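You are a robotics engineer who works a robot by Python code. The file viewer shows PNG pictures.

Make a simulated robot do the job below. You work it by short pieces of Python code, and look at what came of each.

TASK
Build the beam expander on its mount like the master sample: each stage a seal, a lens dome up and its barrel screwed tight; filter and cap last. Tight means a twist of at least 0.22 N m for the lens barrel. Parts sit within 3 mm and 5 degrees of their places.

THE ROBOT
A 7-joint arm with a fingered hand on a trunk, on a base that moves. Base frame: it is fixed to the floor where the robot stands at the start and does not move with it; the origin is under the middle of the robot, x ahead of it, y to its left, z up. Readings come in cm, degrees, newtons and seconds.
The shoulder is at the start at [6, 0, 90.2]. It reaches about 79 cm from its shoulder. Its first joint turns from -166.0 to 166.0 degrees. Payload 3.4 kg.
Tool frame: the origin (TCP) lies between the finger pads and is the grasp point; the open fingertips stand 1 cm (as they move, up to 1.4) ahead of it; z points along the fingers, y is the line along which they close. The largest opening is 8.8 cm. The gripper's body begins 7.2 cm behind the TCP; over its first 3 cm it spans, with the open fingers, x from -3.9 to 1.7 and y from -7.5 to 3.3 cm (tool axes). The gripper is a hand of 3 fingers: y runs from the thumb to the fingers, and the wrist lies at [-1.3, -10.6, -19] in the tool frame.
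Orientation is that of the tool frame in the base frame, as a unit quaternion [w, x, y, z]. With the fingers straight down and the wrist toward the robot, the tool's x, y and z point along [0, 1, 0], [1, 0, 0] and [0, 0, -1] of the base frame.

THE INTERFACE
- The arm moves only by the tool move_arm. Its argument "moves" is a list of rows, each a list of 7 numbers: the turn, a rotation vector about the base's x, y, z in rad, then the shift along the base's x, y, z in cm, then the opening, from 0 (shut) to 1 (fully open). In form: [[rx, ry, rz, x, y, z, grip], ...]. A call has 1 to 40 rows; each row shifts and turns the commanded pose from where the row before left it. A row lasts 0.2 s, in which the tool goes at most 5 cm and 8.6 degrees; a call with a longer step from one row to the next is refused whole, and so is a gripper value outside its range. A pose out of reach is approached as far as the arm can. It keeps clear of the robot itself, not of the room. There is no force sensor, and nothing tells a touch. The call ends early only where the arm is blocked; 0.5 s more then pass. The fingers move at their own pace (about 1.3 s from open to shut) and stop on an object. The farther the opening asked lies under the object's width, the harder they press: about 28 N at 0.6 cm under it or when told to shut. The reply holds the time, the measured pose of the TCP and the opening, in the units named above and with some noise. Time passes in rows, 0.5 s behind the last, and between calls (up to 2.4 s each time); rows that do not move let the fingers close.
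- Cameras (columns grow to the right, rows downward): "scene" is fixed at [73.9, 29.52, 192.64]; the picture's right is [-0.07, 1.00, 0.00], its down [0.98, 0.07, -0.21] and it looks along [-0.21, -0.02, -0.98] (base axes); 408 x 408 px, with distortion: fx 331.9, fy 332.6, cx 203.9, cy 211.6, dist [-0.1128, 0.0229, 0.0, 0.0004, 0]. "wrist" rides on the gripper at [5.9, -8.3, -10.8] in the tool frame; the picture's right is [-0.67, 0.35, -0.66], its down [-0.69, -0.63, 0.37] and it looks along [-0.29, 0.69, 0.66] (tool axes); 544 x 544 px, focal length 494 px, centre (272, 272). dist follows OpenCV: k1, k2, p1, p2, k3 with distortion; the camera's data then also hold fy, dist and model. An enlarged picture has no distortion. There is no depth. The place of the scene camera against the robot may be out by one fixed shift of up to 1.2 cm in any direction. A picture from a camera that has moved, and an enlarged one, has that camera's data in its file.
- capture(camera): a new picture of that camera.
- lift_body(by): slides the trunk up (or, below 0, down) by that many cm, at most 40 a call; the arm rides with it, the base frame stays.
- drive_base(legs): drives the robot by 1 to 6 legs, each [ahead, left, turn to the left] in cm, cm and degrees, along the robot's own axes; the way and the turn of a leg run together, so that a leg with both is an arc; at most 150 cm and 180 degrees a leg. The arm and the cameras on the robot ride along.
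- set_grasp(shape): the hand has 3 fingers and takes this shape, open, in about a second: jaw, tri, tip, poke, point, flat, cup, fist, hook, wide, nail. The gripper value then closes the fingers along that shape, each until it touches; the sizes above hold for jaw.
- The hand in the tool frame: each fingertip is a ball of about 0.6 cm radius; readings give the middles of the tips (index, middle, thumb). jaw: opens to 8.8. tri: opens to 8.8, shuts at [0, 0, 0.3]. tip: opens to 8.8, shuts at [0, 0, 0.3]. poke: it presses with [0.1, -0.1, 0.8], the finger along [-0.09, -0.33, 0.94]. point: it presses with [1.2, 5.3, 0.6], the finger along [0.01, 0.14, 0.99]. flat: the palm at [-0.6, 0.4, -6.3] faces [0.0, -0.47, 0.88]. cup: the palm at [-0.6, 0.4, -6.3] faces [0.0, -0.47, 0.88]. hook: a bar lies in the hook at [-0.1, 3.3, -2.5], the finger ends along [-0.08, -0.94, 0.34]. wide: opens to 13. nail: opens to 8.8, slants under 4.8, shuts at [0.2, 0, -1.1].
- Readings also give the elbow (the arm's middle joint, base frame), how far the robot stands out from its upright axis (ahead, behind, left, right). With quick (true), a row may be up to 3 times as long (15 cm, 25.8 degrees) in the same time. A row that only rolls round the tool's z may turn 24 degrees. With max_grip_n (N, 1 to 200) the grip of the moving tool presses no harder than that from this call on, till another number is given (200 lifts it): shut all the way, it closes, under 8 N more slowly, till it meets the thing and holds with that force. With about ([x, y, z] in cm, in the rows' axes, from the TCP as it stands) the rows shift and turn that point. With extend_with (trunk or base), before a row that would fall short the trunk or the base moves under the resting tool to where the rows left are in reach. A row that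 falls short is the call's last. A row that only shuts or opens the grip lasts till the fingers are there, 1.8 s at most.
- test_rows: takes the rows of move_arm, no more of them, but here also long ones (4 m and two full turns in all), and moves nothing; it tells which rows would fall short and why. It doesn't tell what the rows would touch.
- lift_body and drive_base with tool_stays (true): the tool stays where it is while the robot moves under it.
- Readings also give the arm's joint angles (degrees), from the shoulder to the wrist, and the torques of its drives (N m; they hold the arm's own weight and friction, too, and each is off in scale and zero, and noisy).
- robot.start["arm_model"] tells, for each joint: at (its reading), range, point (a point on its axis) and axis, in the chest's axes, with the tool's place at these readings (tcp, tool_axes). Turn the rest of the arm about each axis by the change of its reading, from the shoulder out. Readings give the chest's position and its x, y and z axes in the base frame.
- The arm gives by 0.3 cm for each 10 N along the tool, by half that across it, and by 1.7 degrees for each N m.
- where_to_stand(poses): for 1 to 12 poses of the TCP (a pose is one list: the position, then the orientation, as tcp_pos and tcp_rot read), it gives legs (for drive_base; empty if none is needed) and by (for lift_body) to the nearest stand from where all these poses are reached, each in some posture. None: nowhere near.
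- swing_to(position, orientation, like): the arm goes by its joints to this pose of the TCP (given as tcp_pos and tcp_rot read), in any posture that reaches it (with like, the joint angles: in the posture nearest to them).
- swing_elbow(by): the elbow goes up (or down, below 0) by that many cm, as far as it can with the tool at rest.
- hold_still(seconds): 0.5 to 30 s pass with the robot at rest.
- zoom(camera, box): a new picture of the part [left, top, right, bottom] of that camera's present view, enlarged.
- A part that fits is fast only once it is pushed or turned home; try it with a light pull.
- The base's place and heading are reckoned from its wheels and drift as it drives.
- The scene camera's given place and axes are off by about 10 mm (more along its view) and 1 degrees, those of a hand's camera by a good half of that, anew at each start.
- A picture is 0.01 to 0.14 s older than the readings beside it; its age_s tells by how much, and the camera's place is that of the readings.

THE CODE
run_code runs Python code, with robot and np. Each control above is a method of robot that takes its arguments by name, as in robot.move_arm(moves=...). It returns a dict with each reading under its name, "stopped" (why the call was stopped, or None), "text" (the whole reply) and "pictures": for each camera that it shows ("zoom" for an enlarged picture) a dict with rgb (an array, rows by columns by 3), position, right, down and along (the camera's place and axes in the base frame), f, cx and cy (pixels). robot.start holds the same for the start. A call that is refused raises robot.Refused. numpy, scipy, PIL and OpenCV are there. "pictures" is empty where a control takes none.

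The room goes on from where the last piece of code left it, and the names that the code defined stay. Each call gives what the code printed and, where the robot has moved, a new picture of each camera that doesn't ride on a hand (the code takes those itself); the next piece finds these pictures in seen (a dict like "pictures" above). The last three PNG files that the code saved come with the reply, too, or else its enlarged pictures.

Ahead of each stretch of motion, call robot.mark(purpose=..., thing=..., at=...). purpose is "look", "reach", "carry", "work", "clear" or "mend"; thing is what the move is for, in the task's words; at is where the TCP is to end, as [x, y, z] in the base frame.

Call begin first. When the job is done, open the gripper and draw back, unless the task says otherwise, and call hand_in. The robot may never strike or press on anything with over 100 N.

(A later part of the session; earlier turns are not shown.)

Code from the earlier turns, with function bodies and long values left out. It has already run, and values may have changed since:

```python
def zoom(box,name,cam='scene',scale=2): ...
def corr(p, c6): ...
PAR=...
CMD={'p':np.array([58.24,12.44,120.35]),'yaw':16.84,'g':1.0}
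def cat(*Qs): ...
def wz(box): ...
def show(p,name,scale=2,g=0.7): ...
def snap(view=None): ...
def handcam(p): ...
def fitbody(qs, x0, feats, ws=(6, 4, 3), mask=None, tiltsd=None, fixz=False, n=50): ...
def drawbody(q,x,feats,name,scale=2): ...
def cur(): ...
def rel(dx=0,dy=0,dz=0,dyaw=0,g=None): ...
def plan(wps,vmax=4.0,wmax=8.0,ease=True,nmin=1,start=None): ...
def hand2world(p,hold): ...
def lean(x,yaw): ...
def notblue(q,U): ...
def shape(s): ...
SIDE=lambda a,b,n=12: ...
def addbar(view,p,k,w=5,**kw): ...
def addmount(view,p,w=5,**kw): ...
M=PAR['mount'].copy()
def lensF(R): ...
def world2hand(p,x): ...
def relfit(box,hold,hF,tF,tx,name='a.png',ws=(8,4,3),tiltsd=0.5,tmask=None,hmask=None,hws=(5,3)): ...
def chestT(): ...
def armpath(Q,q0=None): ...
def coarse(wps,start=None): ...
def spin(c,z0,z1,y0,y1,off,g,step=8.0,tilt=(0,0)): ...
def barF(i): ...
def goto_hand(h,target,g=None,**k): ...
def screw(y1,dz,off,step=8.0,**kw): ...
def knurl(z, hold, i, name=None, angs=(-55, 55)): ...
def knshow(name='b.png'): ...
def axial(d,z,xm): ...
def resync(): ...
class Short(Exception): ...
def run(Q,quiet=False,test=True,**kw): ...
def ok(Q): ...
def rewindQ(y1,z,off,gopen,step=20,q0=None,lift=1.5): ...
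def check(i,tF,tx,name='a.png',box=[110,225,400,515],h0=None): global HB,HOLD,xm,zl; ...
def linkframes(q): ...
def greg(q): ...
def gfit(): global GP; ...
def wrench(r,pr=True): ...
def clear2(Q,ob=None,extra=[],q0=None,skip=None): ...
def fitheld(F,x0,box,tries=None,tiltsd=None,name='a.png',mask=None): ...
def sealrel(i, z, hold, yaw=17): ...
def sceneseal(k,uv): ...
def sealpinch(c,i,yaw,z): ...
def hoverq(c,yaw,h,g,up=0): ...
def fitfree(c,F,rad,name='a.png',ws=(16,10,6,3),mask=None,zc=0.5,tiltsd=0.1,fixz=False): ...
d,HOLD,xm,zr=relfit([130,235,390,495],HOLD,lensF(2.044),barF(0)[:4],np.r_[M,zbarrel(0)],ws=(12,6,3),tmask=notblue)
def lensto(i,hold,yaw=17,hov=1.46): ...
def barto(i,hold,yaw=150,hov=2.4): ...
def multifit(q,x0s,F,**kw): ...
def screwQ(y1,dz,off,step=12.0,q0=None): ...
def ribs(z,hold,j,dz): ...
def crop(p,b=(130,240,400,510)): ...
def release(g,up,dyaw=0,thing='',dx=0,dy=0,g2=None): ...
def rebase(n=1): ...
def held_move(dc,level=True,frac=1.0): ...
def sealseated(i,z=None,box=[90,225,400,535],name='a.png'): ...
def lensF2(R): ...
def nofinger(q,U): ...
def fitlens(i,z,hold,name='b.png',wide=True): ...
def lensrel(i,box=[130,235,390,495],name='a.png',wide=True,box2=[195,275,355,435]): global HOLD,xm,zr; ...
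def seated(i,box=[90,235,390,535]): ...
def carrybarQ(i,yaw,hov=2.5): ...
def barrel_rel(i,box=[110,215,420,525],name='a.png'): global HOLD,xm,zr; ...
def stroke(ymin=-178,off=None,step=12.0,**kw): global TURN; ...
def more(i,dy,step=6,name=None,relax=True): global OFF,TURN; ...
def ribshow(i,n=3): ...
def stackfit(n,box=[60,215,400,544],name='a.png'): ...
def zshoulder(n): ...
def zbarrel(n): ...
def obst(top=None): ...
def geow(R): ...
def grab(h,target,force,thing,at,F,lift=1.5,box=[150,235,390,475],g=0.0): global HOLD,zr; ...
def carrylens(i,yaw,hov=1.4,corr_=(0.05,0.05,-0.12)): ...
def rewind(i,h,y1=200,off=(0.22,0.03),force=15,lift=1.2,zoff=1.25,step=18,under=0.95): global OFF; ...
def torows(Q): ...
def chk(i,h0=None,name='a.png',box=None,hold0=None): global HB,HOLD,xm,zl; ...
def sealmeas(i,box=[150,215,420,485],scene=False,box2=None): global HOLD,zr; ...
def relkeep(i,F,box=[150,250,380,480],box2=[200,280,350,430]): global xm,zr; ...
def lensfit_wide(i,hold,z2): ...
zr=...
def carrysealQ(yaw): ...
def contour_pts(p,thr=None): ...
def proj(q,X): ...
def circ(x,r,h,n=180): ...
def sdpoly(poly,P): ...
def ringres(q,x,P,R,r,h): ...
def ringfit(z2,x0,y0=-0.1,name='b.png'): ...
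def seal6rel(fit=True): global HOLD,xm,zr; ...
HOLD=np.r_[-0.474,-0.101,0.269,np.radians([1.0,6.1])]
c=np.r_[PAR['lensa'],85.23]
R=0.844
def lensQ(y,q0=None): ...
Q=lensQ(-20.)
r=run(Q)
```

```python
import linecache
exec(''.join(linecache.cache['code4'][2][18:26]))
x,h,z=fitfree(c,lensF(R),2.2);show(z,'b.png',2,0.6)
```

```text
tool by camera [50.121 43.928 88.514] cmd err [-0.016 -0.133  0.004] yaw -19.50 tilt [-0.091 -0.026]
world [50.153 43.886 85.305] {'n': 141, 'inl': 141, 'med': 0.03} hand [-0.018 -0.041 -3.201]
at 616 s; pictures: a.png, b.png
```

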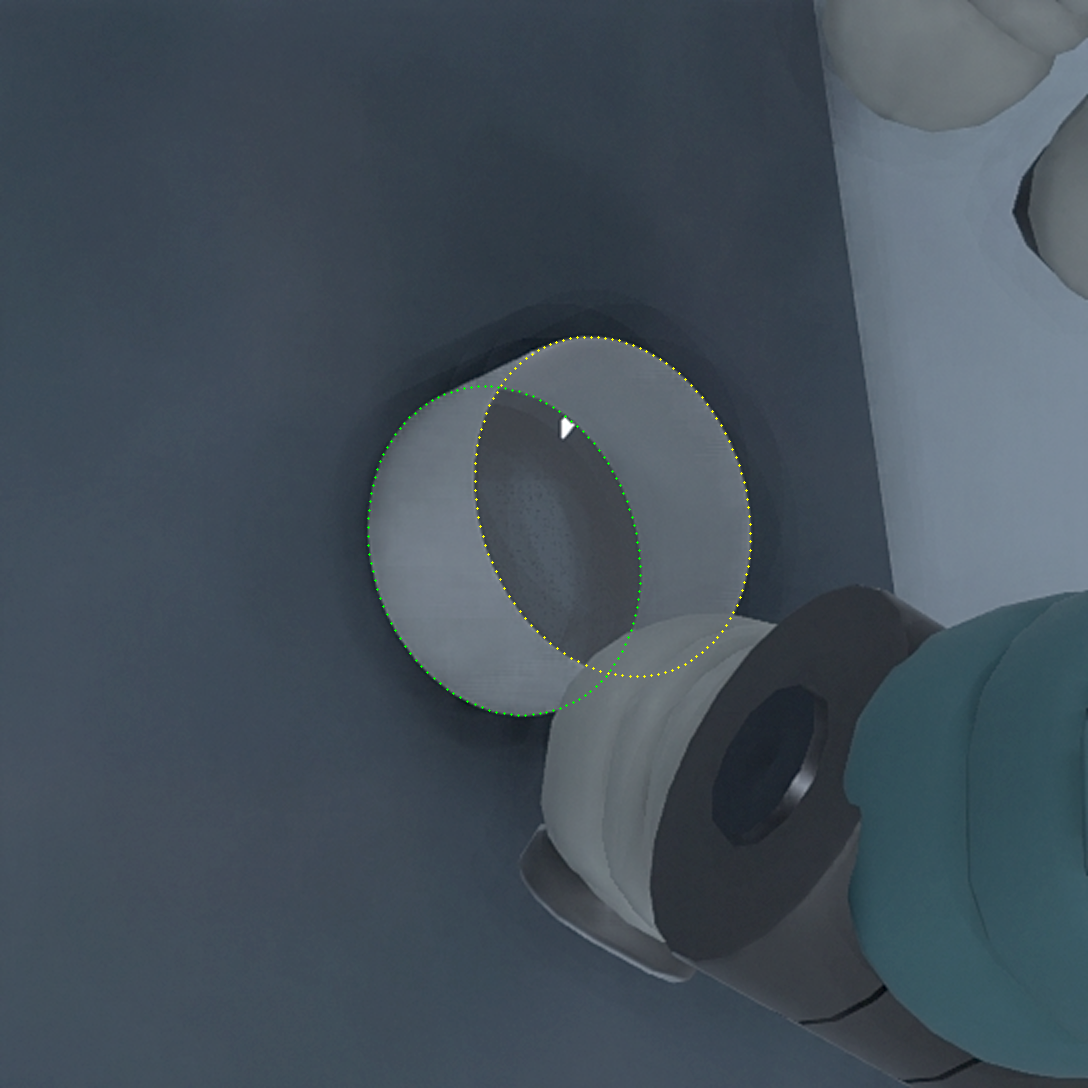

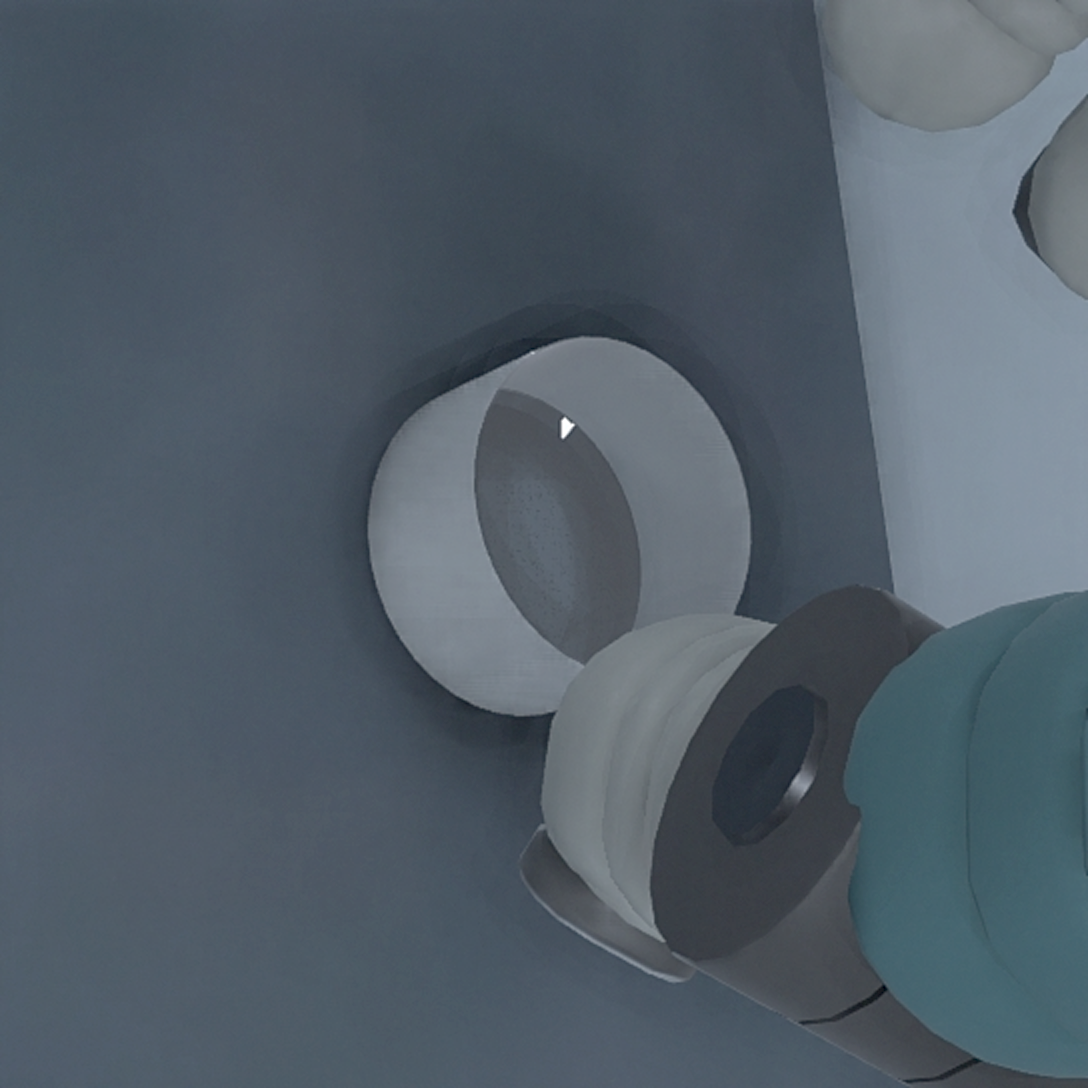

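```python
grab(h,(0.17,-0.03,-1.05),6,'sixth lens',[M[0],M[1],zshoulder(5)+1.7],lensF2(R),box=[205,285,345,425],g=(geow(R)-0.6)/8.8)
show(zr,'b.png',2,0.6)
```

```text
[ 50.192  44.242  86.359 -20.      0.34    0.      0.   ]
t 618.8 stop None tcp [50.13, 44.14, 86.34] err [-0.06 -0.1  -0.02] yaw -19.5 (-20.0) tilt [0. 0.] w 1.23 tips [[0.52, 1.11, 0.23], [-1.06, 1.2, 0.26], [0.03, -1.2, 0.22]]
   q [75.3, -37.9, 107.8, 129.8, 0.3, 26.8, 76.1] tau [0.33, 5.77, -3.63, -2.79, -0.26, -0.04, 0.0] chest [16.6, 19.42, 103.87]
t 619.8 stop None tcp [50.21, 44.11, 87.92] err [ 0.02 -0.13  0.06] yaw -19.5 (-20.0) tilt [0. 0.] w 1.17 tips [[0.51, 0.96, 0.2], [-0.85, 1.17, 0.43], [0.04, -1.16, 0.22]]
   q [72.8, -36.3, 104.5, 129.3, -0.8, 29.2, 75.4] tau [0.03, 5.71, -3.91, -3.08, -0.33, 0.07, -0.02] chest [16.6, 19.42, 103.87]
tool by camera [50.209 44.105 87.888] cmd err [ 0.017 -0.136  0.029] yaw -19.49 tilt [-0.007  0.009]
held [ 0.18   0.16  -1.162] [-2.993  1.227] {'n': 95, 'inl': 79, 'med': 0.2}
at 620 s; pictures: scene, a.png, b.png
```

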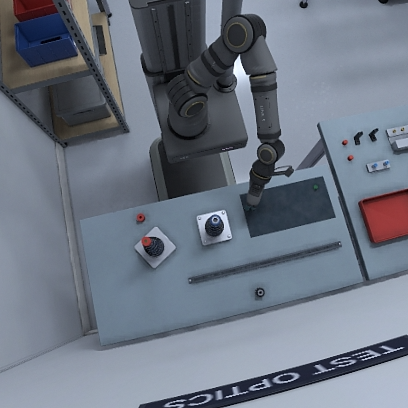

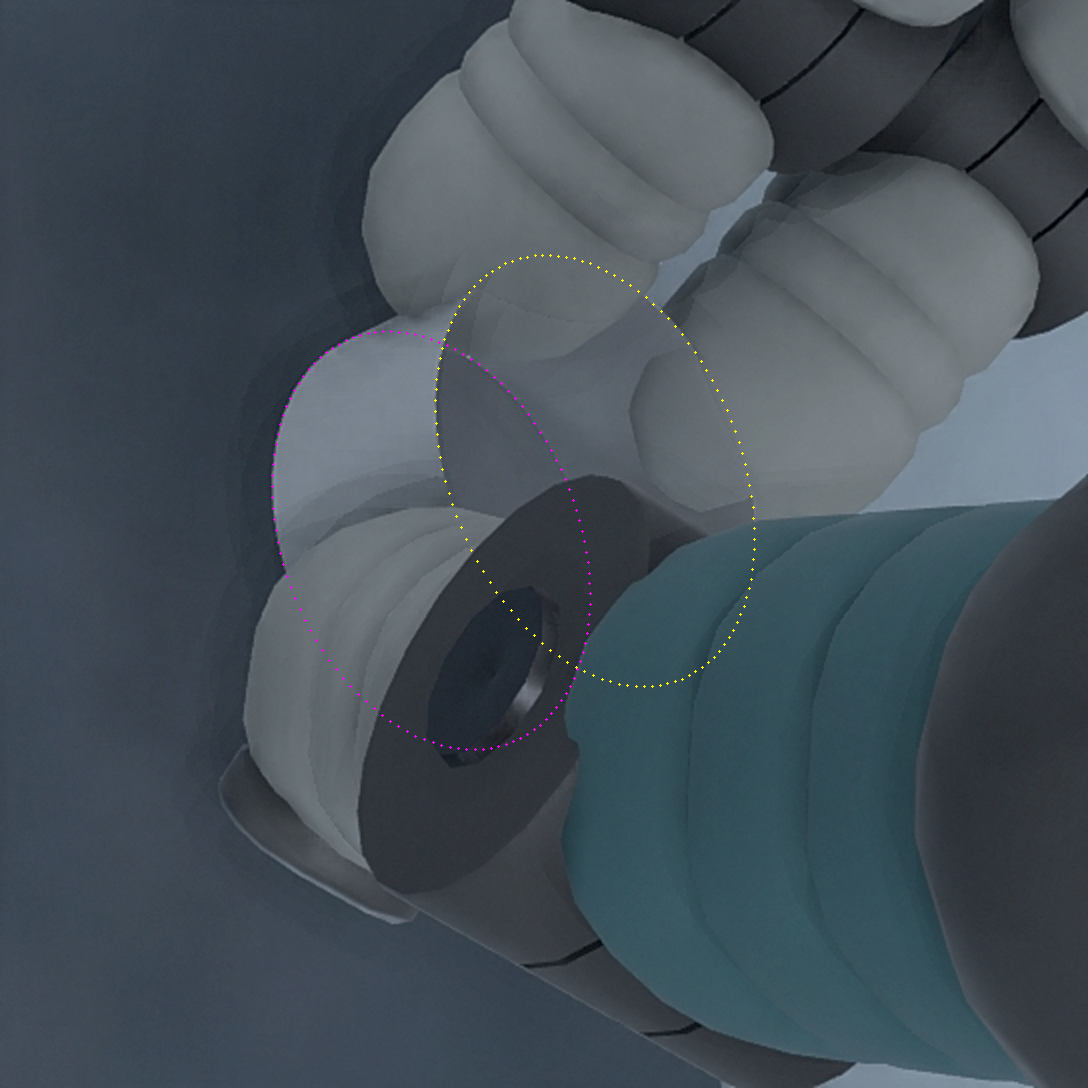

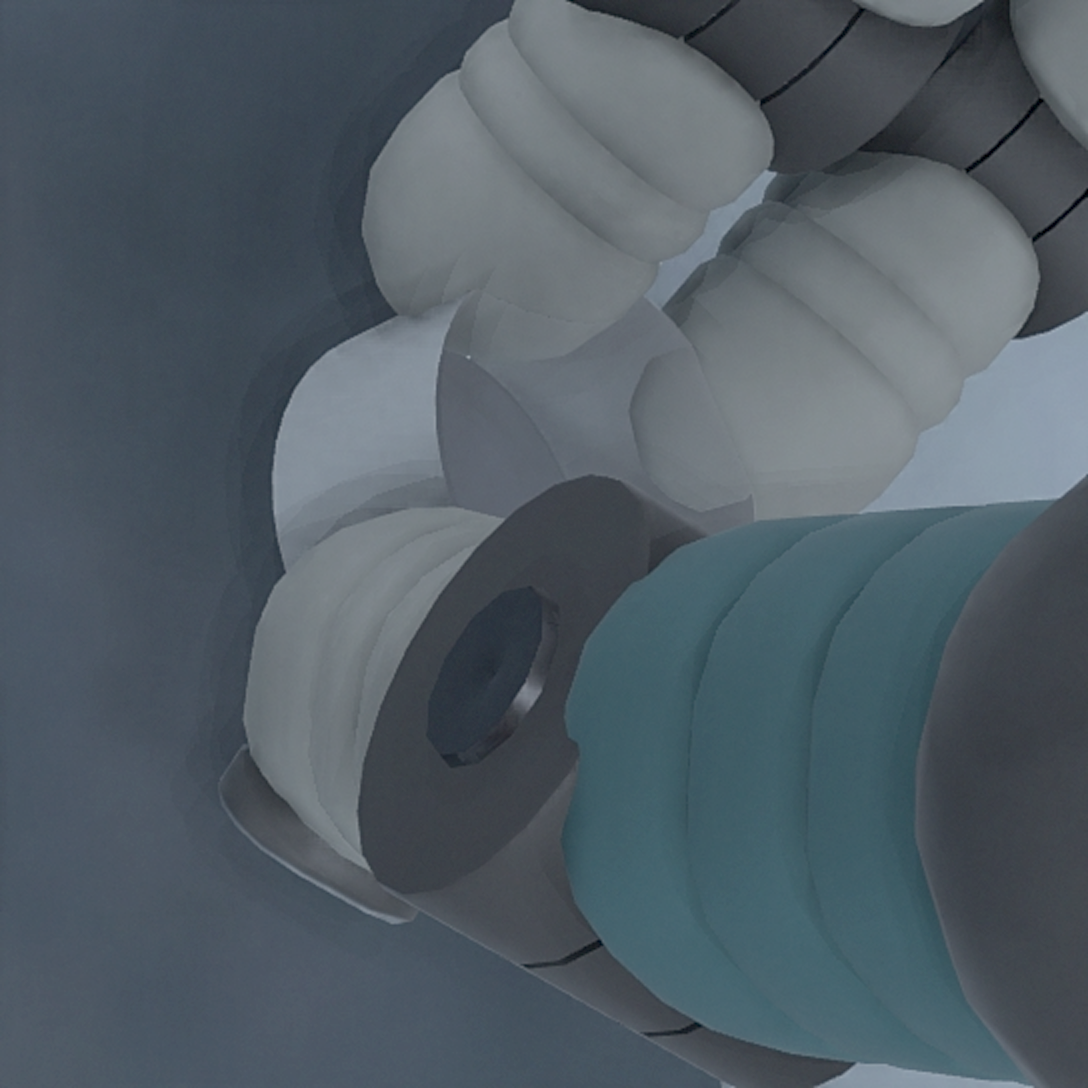

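```python
HOLD=np.r_[0.155,0.12,-1.115,HOLD[3:]];H6=HOLD.copy()
r=carrylens(5,5.,hov=1.45,corr_=(0.05,0.1,0.0));print(r['elbow'])
d=relkeep(5,lensF2(R),box=[150,250,380,480],box2=[205,285,345,425])
```

```text
[ 58.977  32.532 101.411   5.      0.102   0.      0.   ] ('n', 9, 'sample', (16.7, 9, [0, 3.5, -4]), 'stack', (4.6, 6, [0, np.float64(1.047846626578749), 0.0]), 'forearm', (18.8, 9), 'ikerr', 0.0, array([ 29., -14.,  29., 126.,  -2.,  30.,  14.]))
t 622.2 stop None tcp [58.76, 32.37, 101.56] err [-0.22 -0.16  0.15] yaw 5.1 (5.0) tilt [-0.33  0.15] w 0.99 tips [[0.51, 0.96, 0.2], [-0.93, 1.08, 0.31], [0.09, -1.14, 0.3]]
   q [29.4, -13.9, 28.5, 126.3, -1.1, 29.9, 13.0] tau [0.79, -3.42, -0.68, -4.51, -0.14, -0.38, 0.05] chest [16.62, 19.38, 103.87]
[19.53, 23.3, 129.96]
tool by camera [ 58.859  32.412 101.519] cmd err [-0.118 -0.12   0.108] yaw 5.11 tilt [-0.273  0.212]
target [59.17  32.304 96.97 ] {'n': 131, 'inl': 130, 'med': 0.23} rel to shoulder [-0.089 -0.067  1.651] lean [ 3.279 -1.436]
at 622 s; pictures: scene, a.png
```

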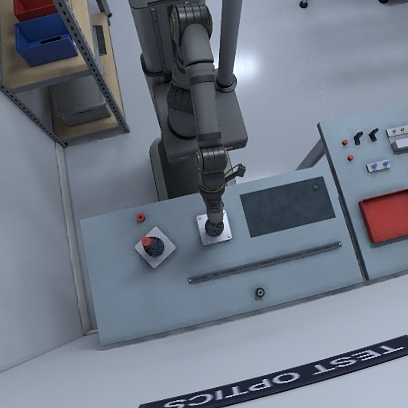

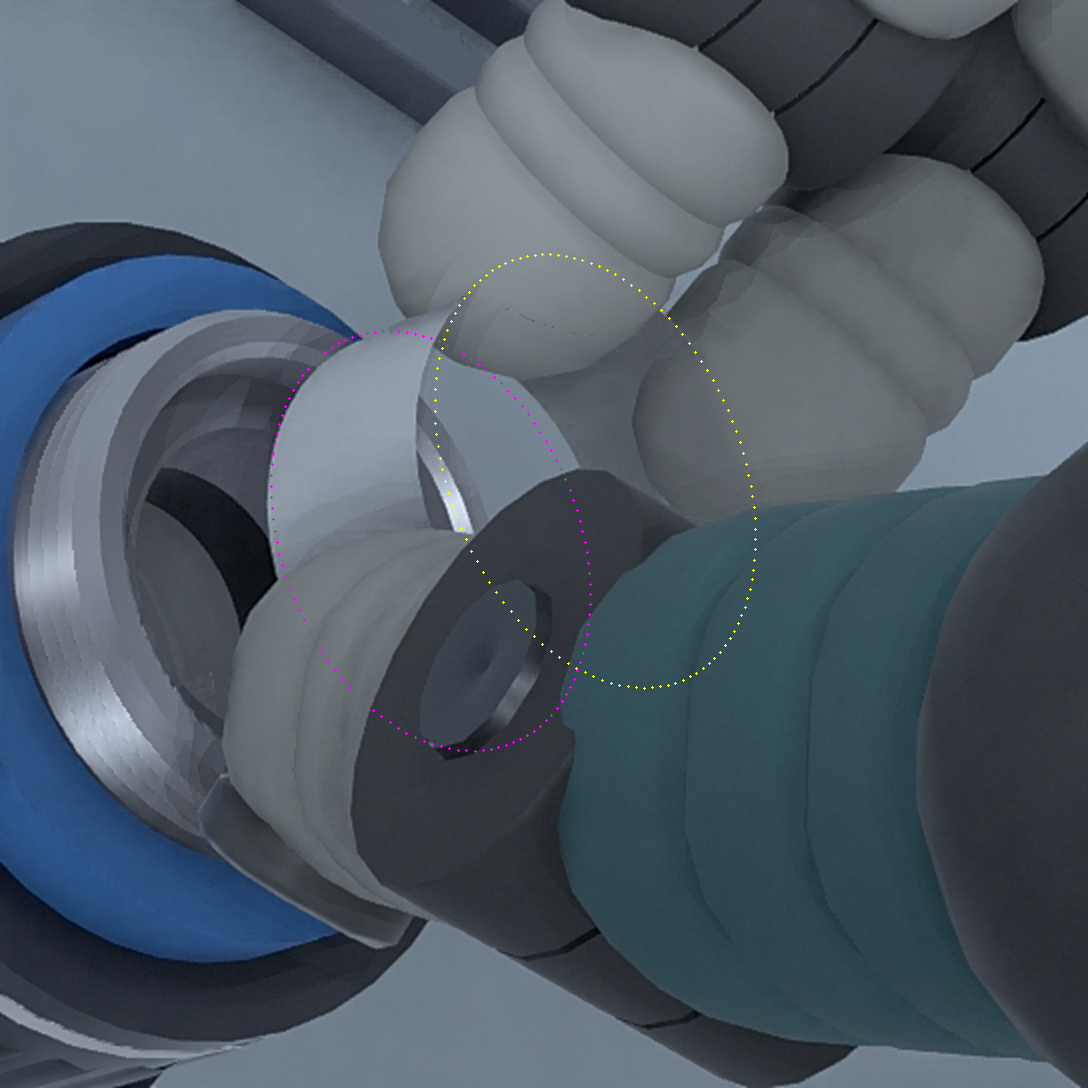

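```python
z2=wz([205,285,345,425]);hq=handcam(z2);show(z2,'b.png',2,0.6)
res=[]
for o in [(0,0,0),(0,0,-0.1),(-0.05,-0.05,-0.05),(0,-0.08,-0.1)]:
    for t in [(0,0),(4,0),(8,0),(4,-4),(8,-4),(0,-4)]:
        try:
            x,info=fitbody(hq,np.r_[H6[:3]+o,np.radians(t)],lensF2(R),ws=(8,5,3),tiltsd=8);res.append((info['inl'],x,info))
        except Exception as e: pass
res.sort(key=lambda a:-a[0])
for n_,x,info in res[:8]: print(x[:3],np.degrees(x[3:]),info)
drawbody(hq,res[0][1],lensF2(R),'a.png')
```

```text
[ 0.222  0.195 -1.187] [ 1.929 -1.19 ] {'n': 79, 'inl': 64, 'med': 0.22}
[ 0.221  0.191 -1.183] [ 1.963 -1.175] {'n': 79, 'inl': 63, 'med': 0.19}
[ 0.226  0.2   -1.195] [ 1.985 -1.138] {'n': 83, 'inl': 63, 'med': 0.24}
[ 0.219  0.187 -1.18 ] [ 2.022 -1.132] {'n': 82, 'inl': 63, 'med': 0.22}
[ 0.21   0.17  -1.159] [ 1.953 -1.201] {'n': 81, 'inl': 63, 'med': 0.16}
[ 0.422  0.51  -1.646] [-0.013  0.092] {'n': 78, 'inl': 63, 'med': 0.35}
[ 0.207  0.165 -1.153] [ 1.918 -1.211] {'n': 80, 'inl': 61, 'med': 0.17}
[ 0.364  0.428 -1.561] [11.256 -2.096] {'n': 51, 'inl': 31, 'med': 0.57}
at 622 s; pictures: b.png, a.png
```

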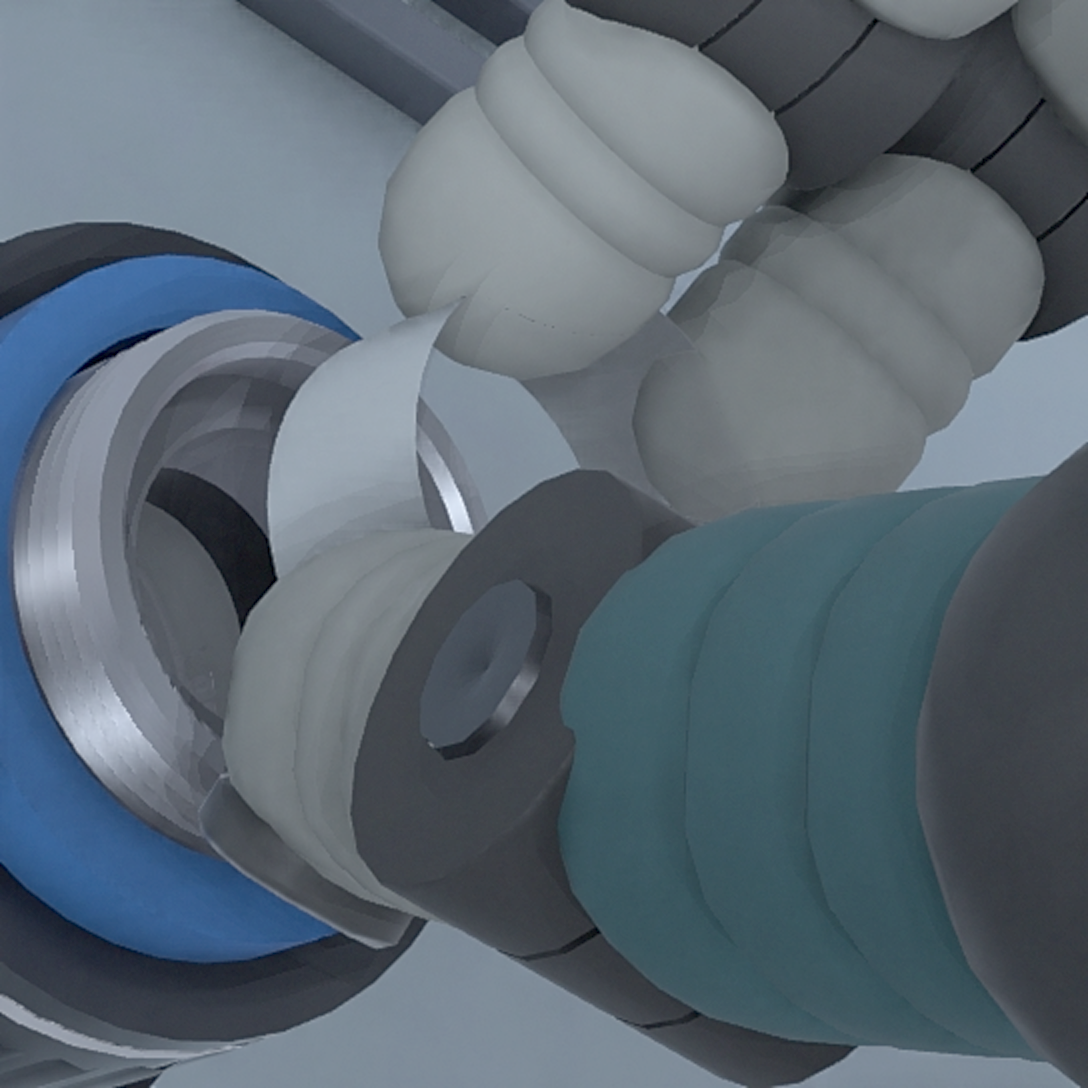

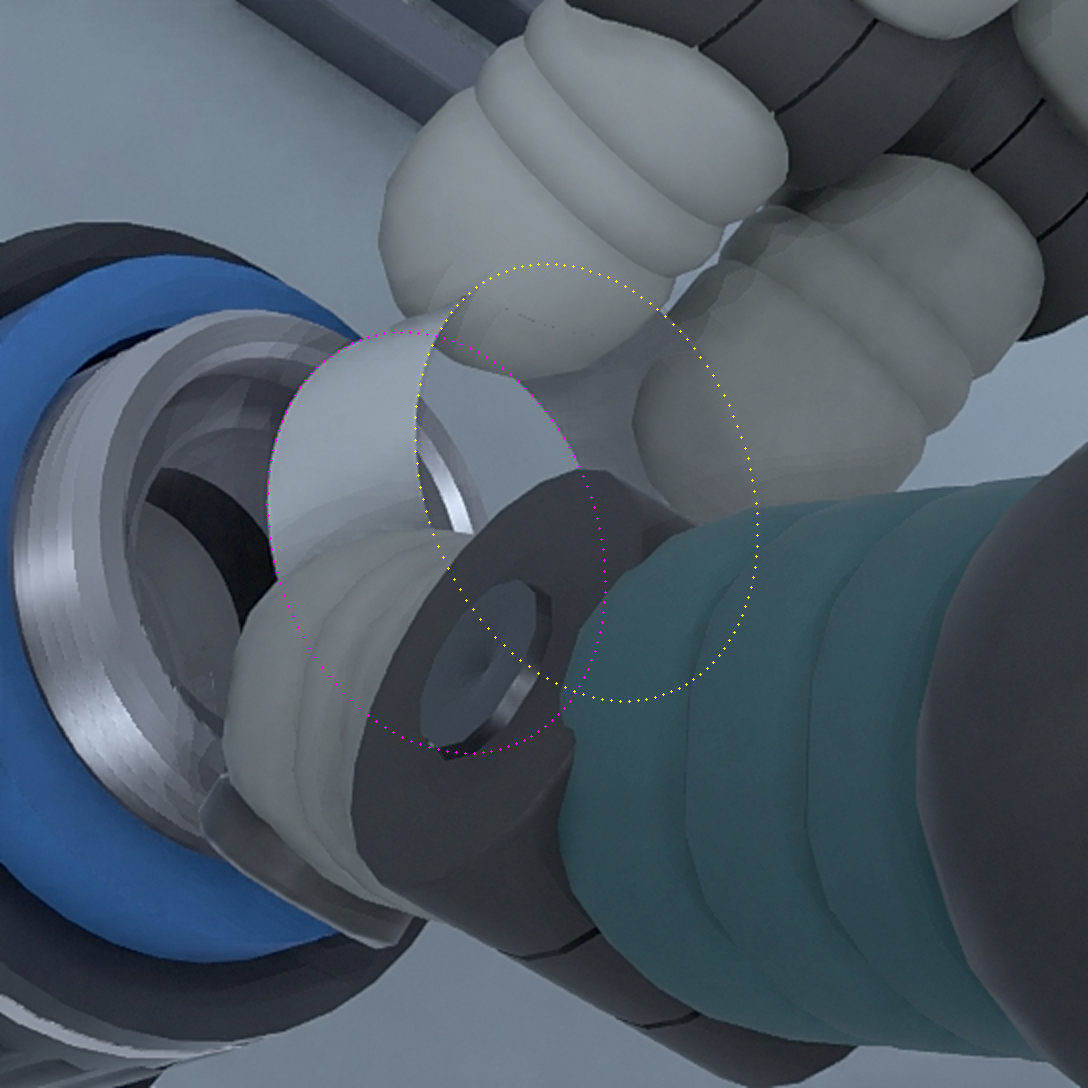

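```python
def lens6(name='a.png',F=None,ysd=0.14):
    global HOLD,zr,xm
    F=F or lensF2(0.844)
    z2=wz([205,285,345,425]);hq=handcam(z2)
    x,info=multifit(hq,[HOLD+np.r_[o,np.radians(t)] for o in [(0,0,0),(0,0,-0.08)] for t in [(0,0),(4,0),(-4,0)]],F,ws=(8,5,3),tiltsd=8)
    print('fit',x[:3],np.degrees(x[3:]),info);drawbody(hq,x,F,name)
    u=x[:3]+[0,0,0.5]-hq['position'];x[:3]+=u*(ysd-x[1])/u[1]*0.7;HOLD=x
    snap();zr=wz([150,250,380,480]);qw=corr(zr,PAR['cw'])
    xm,i1=multifit(qw,[np.r_[M+[dx,0],zbarrel(4)+dz,0,0] for dz in(0,-0.12,0.12) for dx in (0,0.12)],barF(4)[:4],ws=(12,6,3),tiltsd=0.1,mask=notblue)
    xr=hand2world(zr,HOLD);d=xr[:3]-xm[:3]-[0,0,1.773];print('HOLD',HOLD[:3],'target',xm[:3],i1,'rel',d,'lean',lean(xr,CMD['yaw']));return d
HOLD=res[4][1].copy();d=lens6()
q=held_move(np.r_[-d[:2]*0.8,1.08-d[2]],frac=0.5);print(q-cur())
r=run(plan([q],vmax=0.35,ease=False))
d=lens6()
```

```text
fit [ 0.214  0.179 -1.169] [ 1.957 -1.163] {'n': 76, 'inl': 63, 'med': 0.17}
tool by camera [ 58.859  32.412 101.519] cmd err [-0.118 -0.12   0.108] yaw 5.11 tilt [-0.273  0.212]
HOLD [ 0.195  0.152 -1.136] target [59.17  32.304 96.97 ] {'n': 131, 'inl': 130, 'med': 0.23} rel [-0.054 -0.104  1.63 ] lean [-1.674  0.94 ]
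[ 0.063  0.073 -0.546  0.     0.     0.494  1.026]
t 623.1 stop None tcp [58.93, 32.64, 101.03] err [-0.11  0.04  0.16] yaw 5.1 (5.0) tilt [-1.24  0.51] w 1.0 tips [[0.51, 0.96, 0.2], [-1.06, 1.23, 0.41], [0.0, -1.22, 0.25]]
   q [29.5, -12.4, 28.7, 125.9, -1.3, 30.0, 13.3] tau [0.5, -2.67, -0.53, -4.39, -0.17, -0.4, 0.05] chest [16.62, 19.38, 103.87]
fit [ 0.151  0.122 -1.121] [-0.149  2.067] {'n': 105, 'inl': 77, 'med': 0.28}
tool by camera [ 58.853  32.535 100.979] cmd err [-0.187 -0.069  0.113] yaw 5.11 tilt [-1.344  0.538]
HOLD [ 0.159  0.135 -1.136] target [59.061 32.308 96.996] {'n': 128, 'inl': 128, 'med': 0.23} rel [0.008 0.056 1.058] lean [ 1.478 -2.701]
at 623 s; pictures: scene, a.png
```

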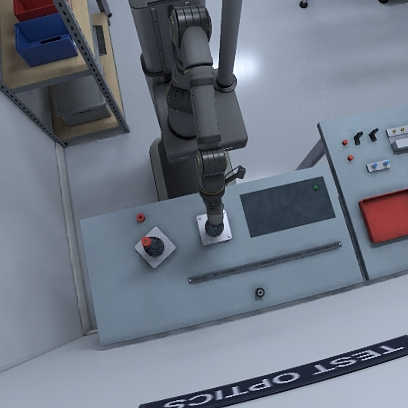

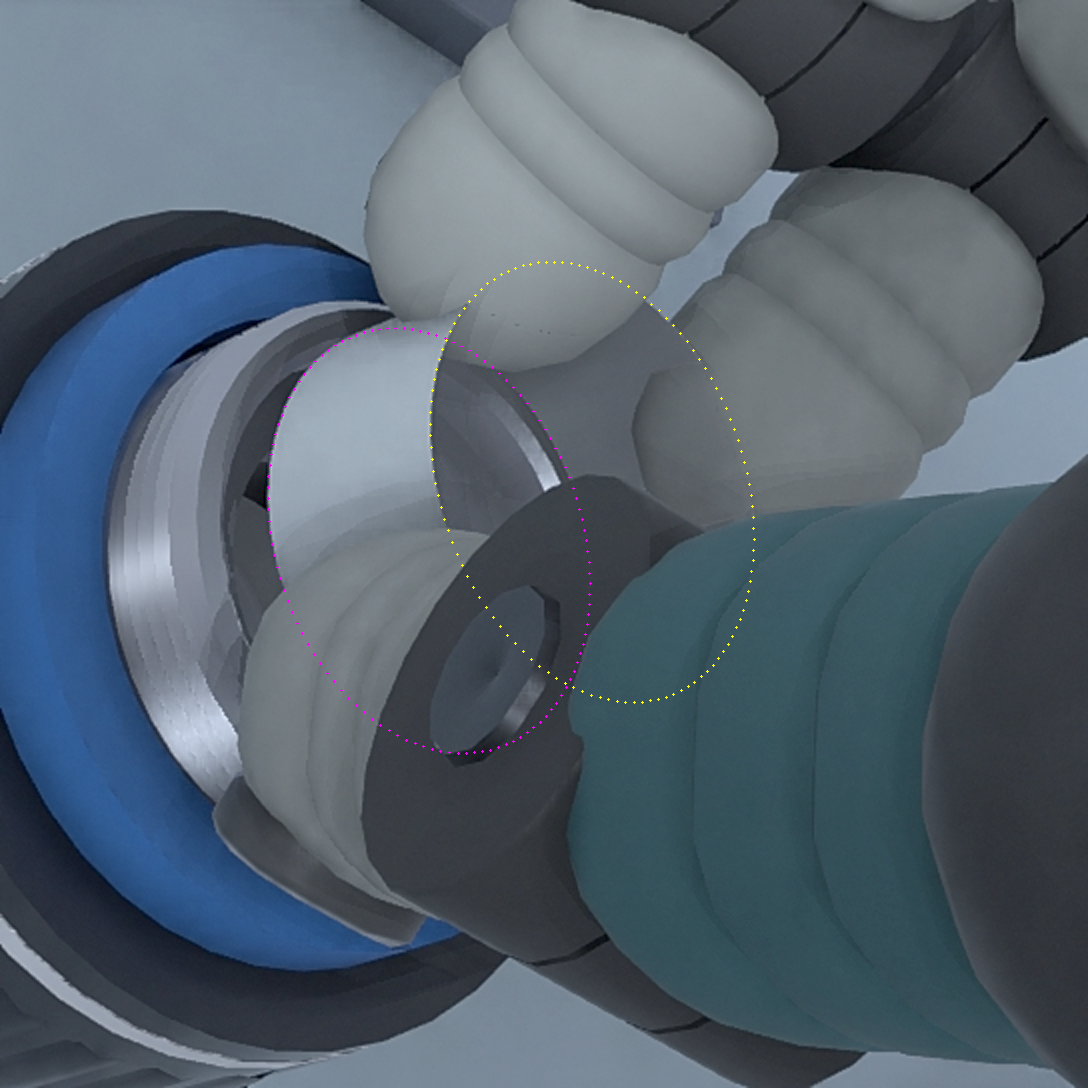

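```python
q=held_move(np.r_[0.0,-0.045,-0.41],frac=0.4);print(q-cur())
r=run(plan([q],vmax=0.25,ease=False));wrench(r)
d=lens6()
```

```text
[-0.011 -0.025 -0.414  0.     0.    -1.016 -0.541]
t 624.1 stop None tcp [58.91, 32.47, 100.65] err [-0.12 -0.11  0.2 ] yaw 5.3 (5.0) tilt [-0.71 -0.44] w 1.0 tips [[0.51, 0.96, 0.2], [-1.02, 1.02, 0.35], [0.0, -1.22, 0.25]]
   q [30.3, -12.3, 30.1, 126.4, -3.6, 29.0, 15.3] tau [0.77, -1.71, -0.71, -3.82, -0.14, -0.09, 0.02] chest [16.59, 19.37, 103.87]
t 624.1 hand pushes (tool x,y,z) N [-0.   0.9  3.4] clockwise twist 0.07 +- 0.10
fit [ 0.188  0.167 -1.148] [2.525 2.249] {'n': 87, 'inl': 63, 'med': 0.32}
tool by camera [ 58.864  32.476 100.753] cmd err [-0.166 -0.104  0.302] yaw 5.20 tilt [-0.718 -0.372]
HOLD [ 0.175  0.148 -1.125] target [59.012 32.266 97.08 ] {'n': 127, 'inl': 125, 'med': 0.24} rel [0.094 0.007 0.765] lean [-1.735 -1.933]
at 624 s; pictures: scene, a.png
```

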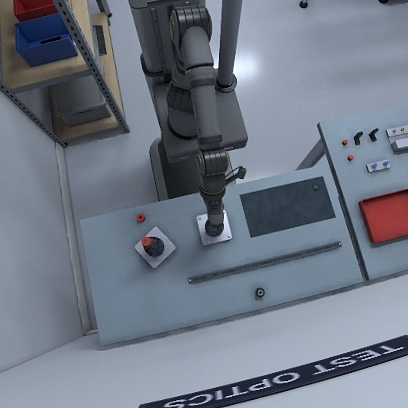

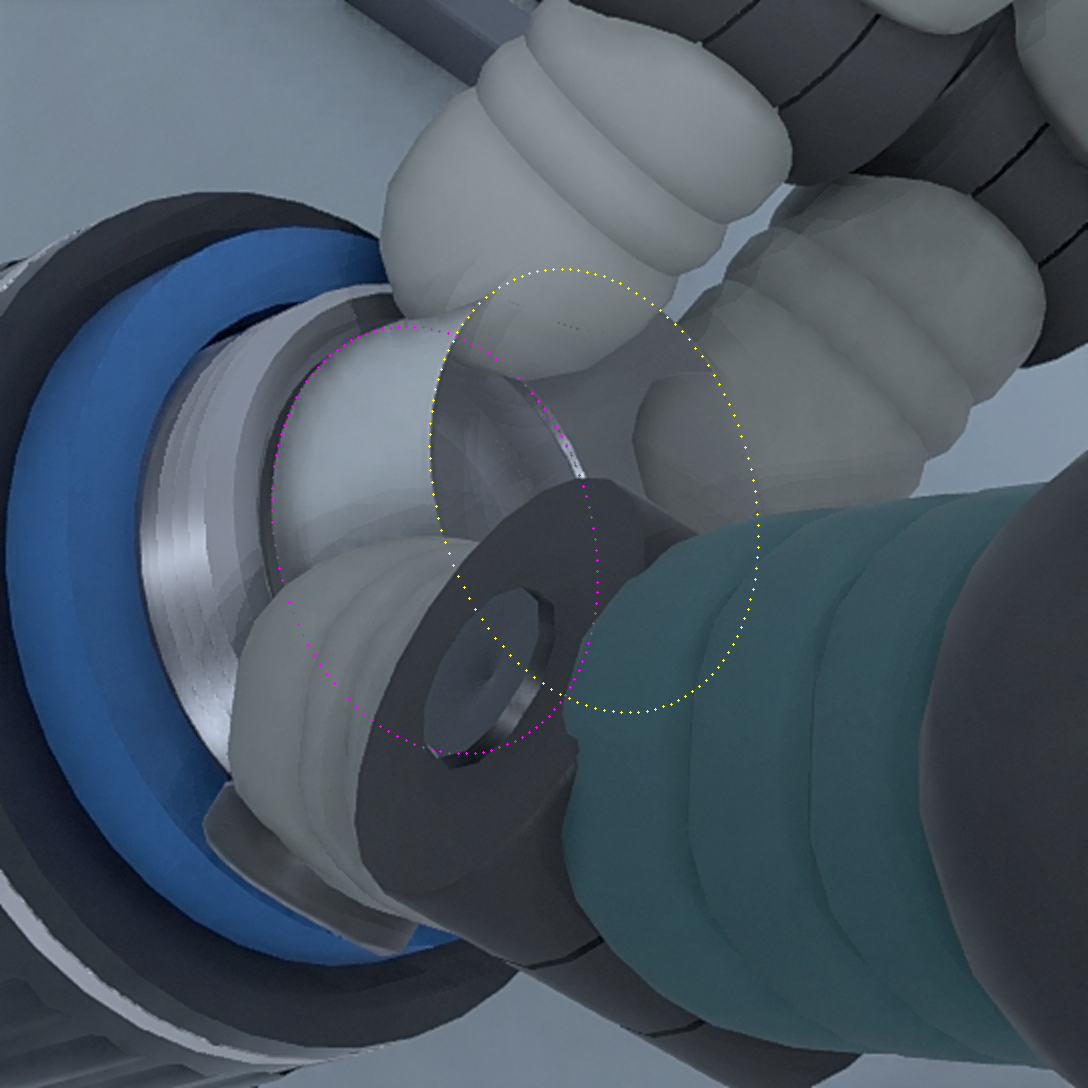

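```python
r=run(plan([rel(-0.08,0,-0.02)],vmax=0.25,ease=False));wrench(r)
d=lens6()
```

```text
t 624.7 stop None tcp [58.83, 32.42, 100.57] err [-0.12 -0.16  0.14] yaw 5.1 (5.0) tilt [-0.71 -0.44] w 1.03 tips [[0.46, 0.82, 0.28], [-1.02, 1.02, 0.35], [0.04, -1.21, 0.13]]
   q [30.2, -12.4, 30.0, 126.5, -3.4, 28.9, 15.2] tau [0.25, -1.98, -1.15, -2.84, -0.12, 0.16, -0.09] chest [16.6, 19.38, 103.87]
t 624.7 hand pushes (tool x,y,z) N [-0.6 -1.2  3.6] clockwise twist -0.06 +- 0.10
fit [ 0.238  0.24  -1.178] [2.577 0.325] {'n': 77, 'inl': 54, 'med': 0.38}
tool by camera [ 58.825  32.486 100.699] cmd err [-0.124 -0.094  0.268] yaw 5.20 tilt [-0.71  -0.318]
HOLD [ 0.191  0.17  -1.093] target [59.006 32.272 97.087] {'n': 126, 'inl': 126, 'med': 0.23} rel [ 0.086 -0.002  0.736] lean [-1.807 -0.064]
at 625 s; pictures: scene, a.png
```

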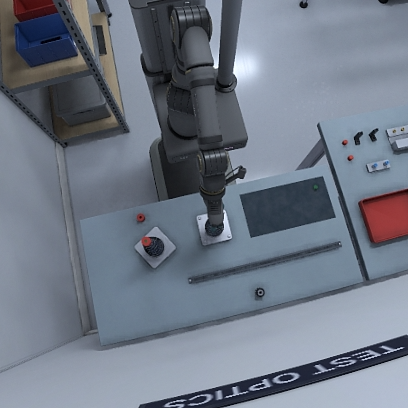

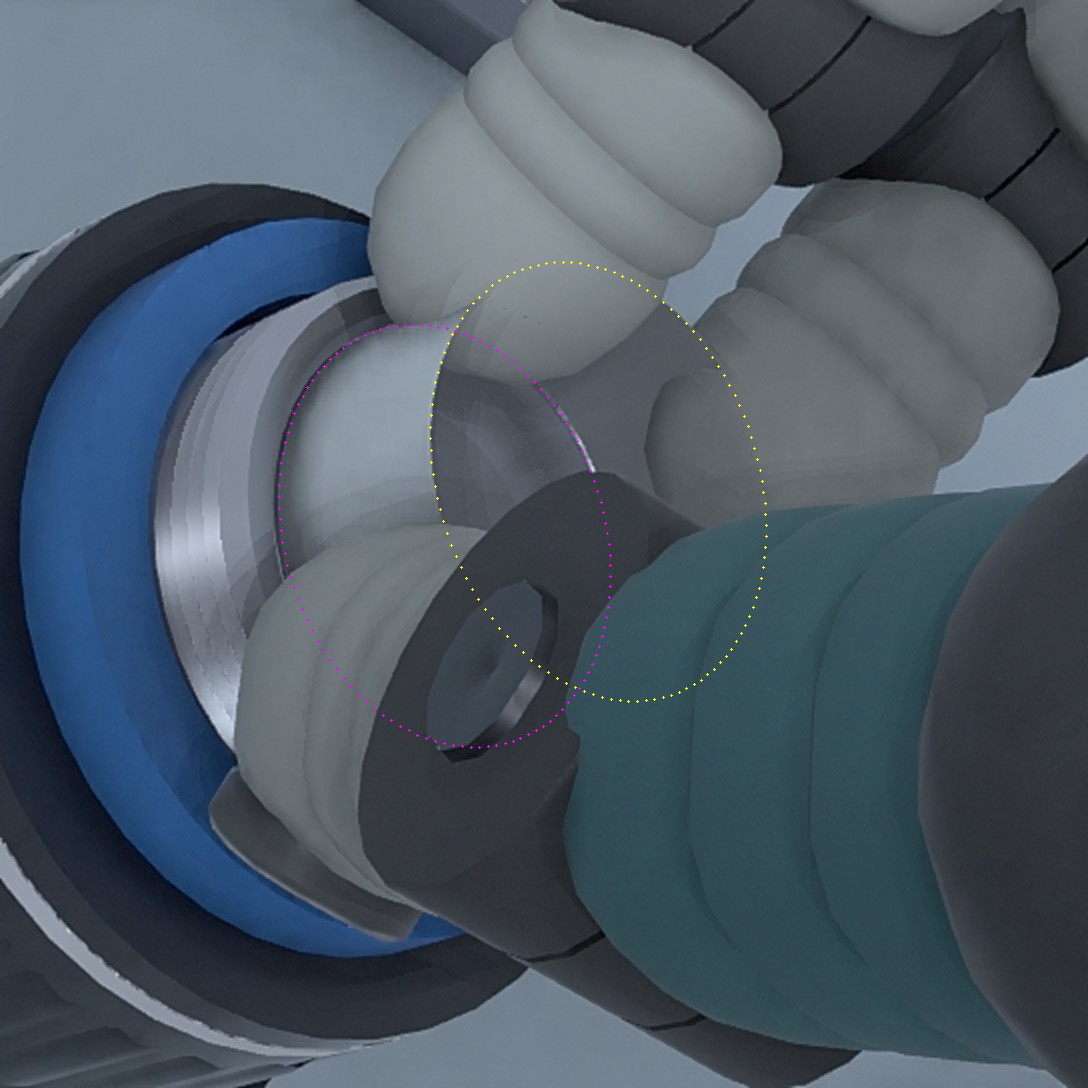

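```python
r=release(0.32,2.6,0,'sixth lens',g2=0.48)
z=seated(5,box=[110,260,370,520]);show(z,'b.png',2,0.7)
```

```text
t 626.9 stop None tcp [58.83, 32.5, 103.01] err [-0.12 -0.08 -0.02] yaw 5.1 (5.0) tilt [-0.49 -0.02] w 4.1 tips [[0.47, 2.63, 0.29], [-0.91, 2.71, 0.22], [-0.07, -2.76, 0.26]]
   q [28.8, -14.6, 27.6, 123.9, -0.4, 33.2, 12.3] tau [0.42, -2.37, -1.07, -5.0, -0.04, -0.24, -0.05] chest [16.62, 19.38, 103.87]
tool by camera [ 58.843  32.545 103.074] cmd err [-0.107 -0.034  0.043] yaw 5.12 tilt [-0.317  0.064]
lens [-0.008 -0.025  0.606] [-0.076 -0.234] {'n': 99, 'inl': 95, 'med': 0.01}
on axis: height 0.613, side 0.026
at 627 s; pictures: scene, a.png, b.png
```

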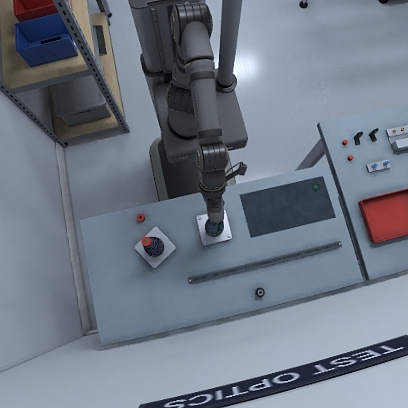

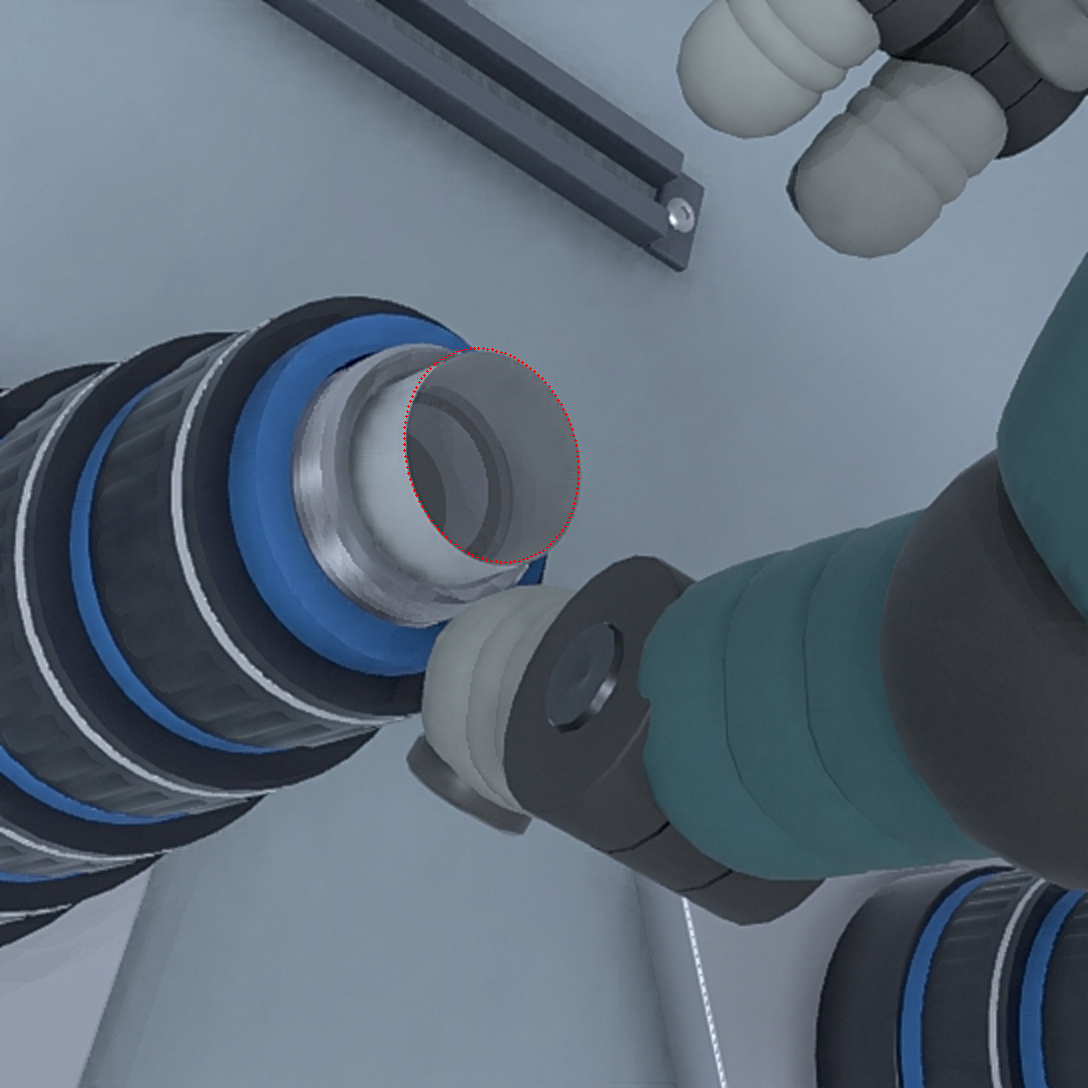

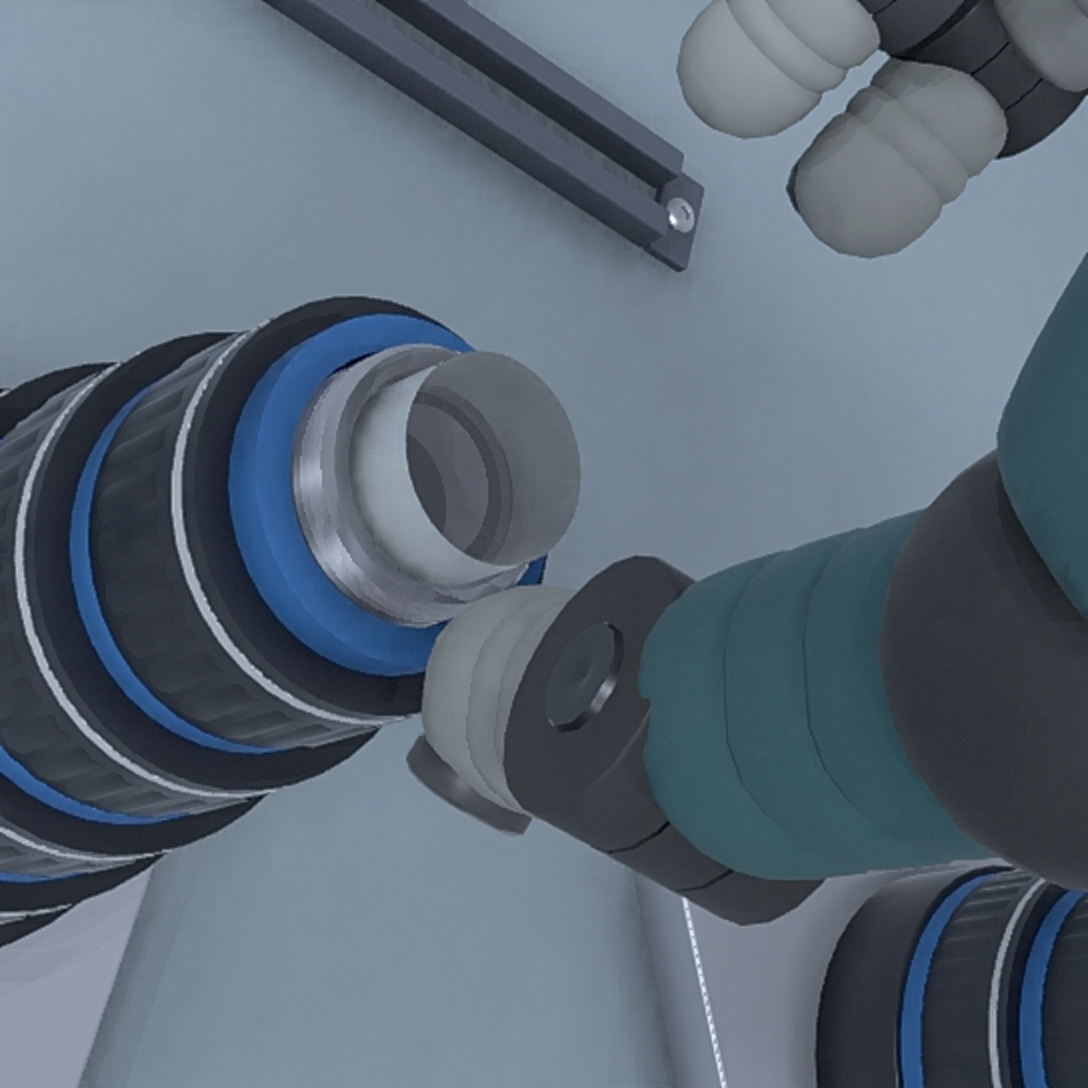

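```python
LENSON=1;c=np.r_[PAR['barC'],85.03];R=1.45
def barQ(y):
    q0=cur();q=hoverq(c,y,(0.13,-0.05,-1.25),(2*R+1.3)/8.8,2.9);u=q[:2]-q0[:2]
    W=[np.r_[q0[:2]+u*0.3,q0[2]-0.1,q0[3]+(y-q0[3])*0.3,q[4],0,0],np.r_[q0[:2]+u*0.88,q[2]+5.5,y+(q0[3]-y)*0.1,q[4],0,0],q]
    return plan(W,vmax=3.8)
for y in (0,10,20,30,40):
    Q=barQ(y);qg=Q[-1].copy();qg[2]-=2.9;print(y,clear2(cat(Q,np.array([Q[-1],qg])),skip=(2,30)),ok(Q))
```

```text
0 ('n', 11, 'sample', (17.0, 0, [0, 3.5, -4]), 'stack', (2.4, 0, [0, np.float64(-2.701663457001354), 0.0]), 'forearm', (6.5, 11), 'ikerr', 0.0, array([  2.,  58.,  28.,  61., -61.,  42.,  63.])) True
10 ('n', 11, 'sample', (17.0, 0, [0, 3.5, -4]), 'stack', (2.4, 0, [0, np.float64(-2.7016623705726452), 0.0]), 'forearm', (6.0, 11), 'ikerr', 0.0, array([  4.,  57.,  27.,  63., -55.,  36.,  50.])) True
20 ('n', 11, 'sample', (17.0, 0, [0, 3.5, -4]), 'stack', (2.3, 0, [0, np.float64(-2.7016610395976213), 0.0]), 'forearm', (5.4, 11), 'ikerr', 0.0, array([  7.,  57.,  28.,  64., -47.,  31.,  32.])) True
30 ('n', 11, 'sample', (17.0, 0, [0, 3.5, -4]), 'stack', (2.3, 0, [0, np.float64(-2.701659503124432), 0.0]), 'forearm', (5.0, 11), 'ikerr', 0.0, array([ 10.,  58.,  30.,  63., -36.,  29.,  12.])) True
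40 ('n', 11, 'sample', (17.0, 0, [0, 3.5, -4]), 'stack', (2.2, 0, [0, np.float64(-2.701657806538162), 0.0]), 'forearm', (4.6, 11), 'ikerr', 0.0, array([ 13.,  60.,  33.,  60., -25.,  31.,  -9.])) True
at 627 s; pictures: scene
```

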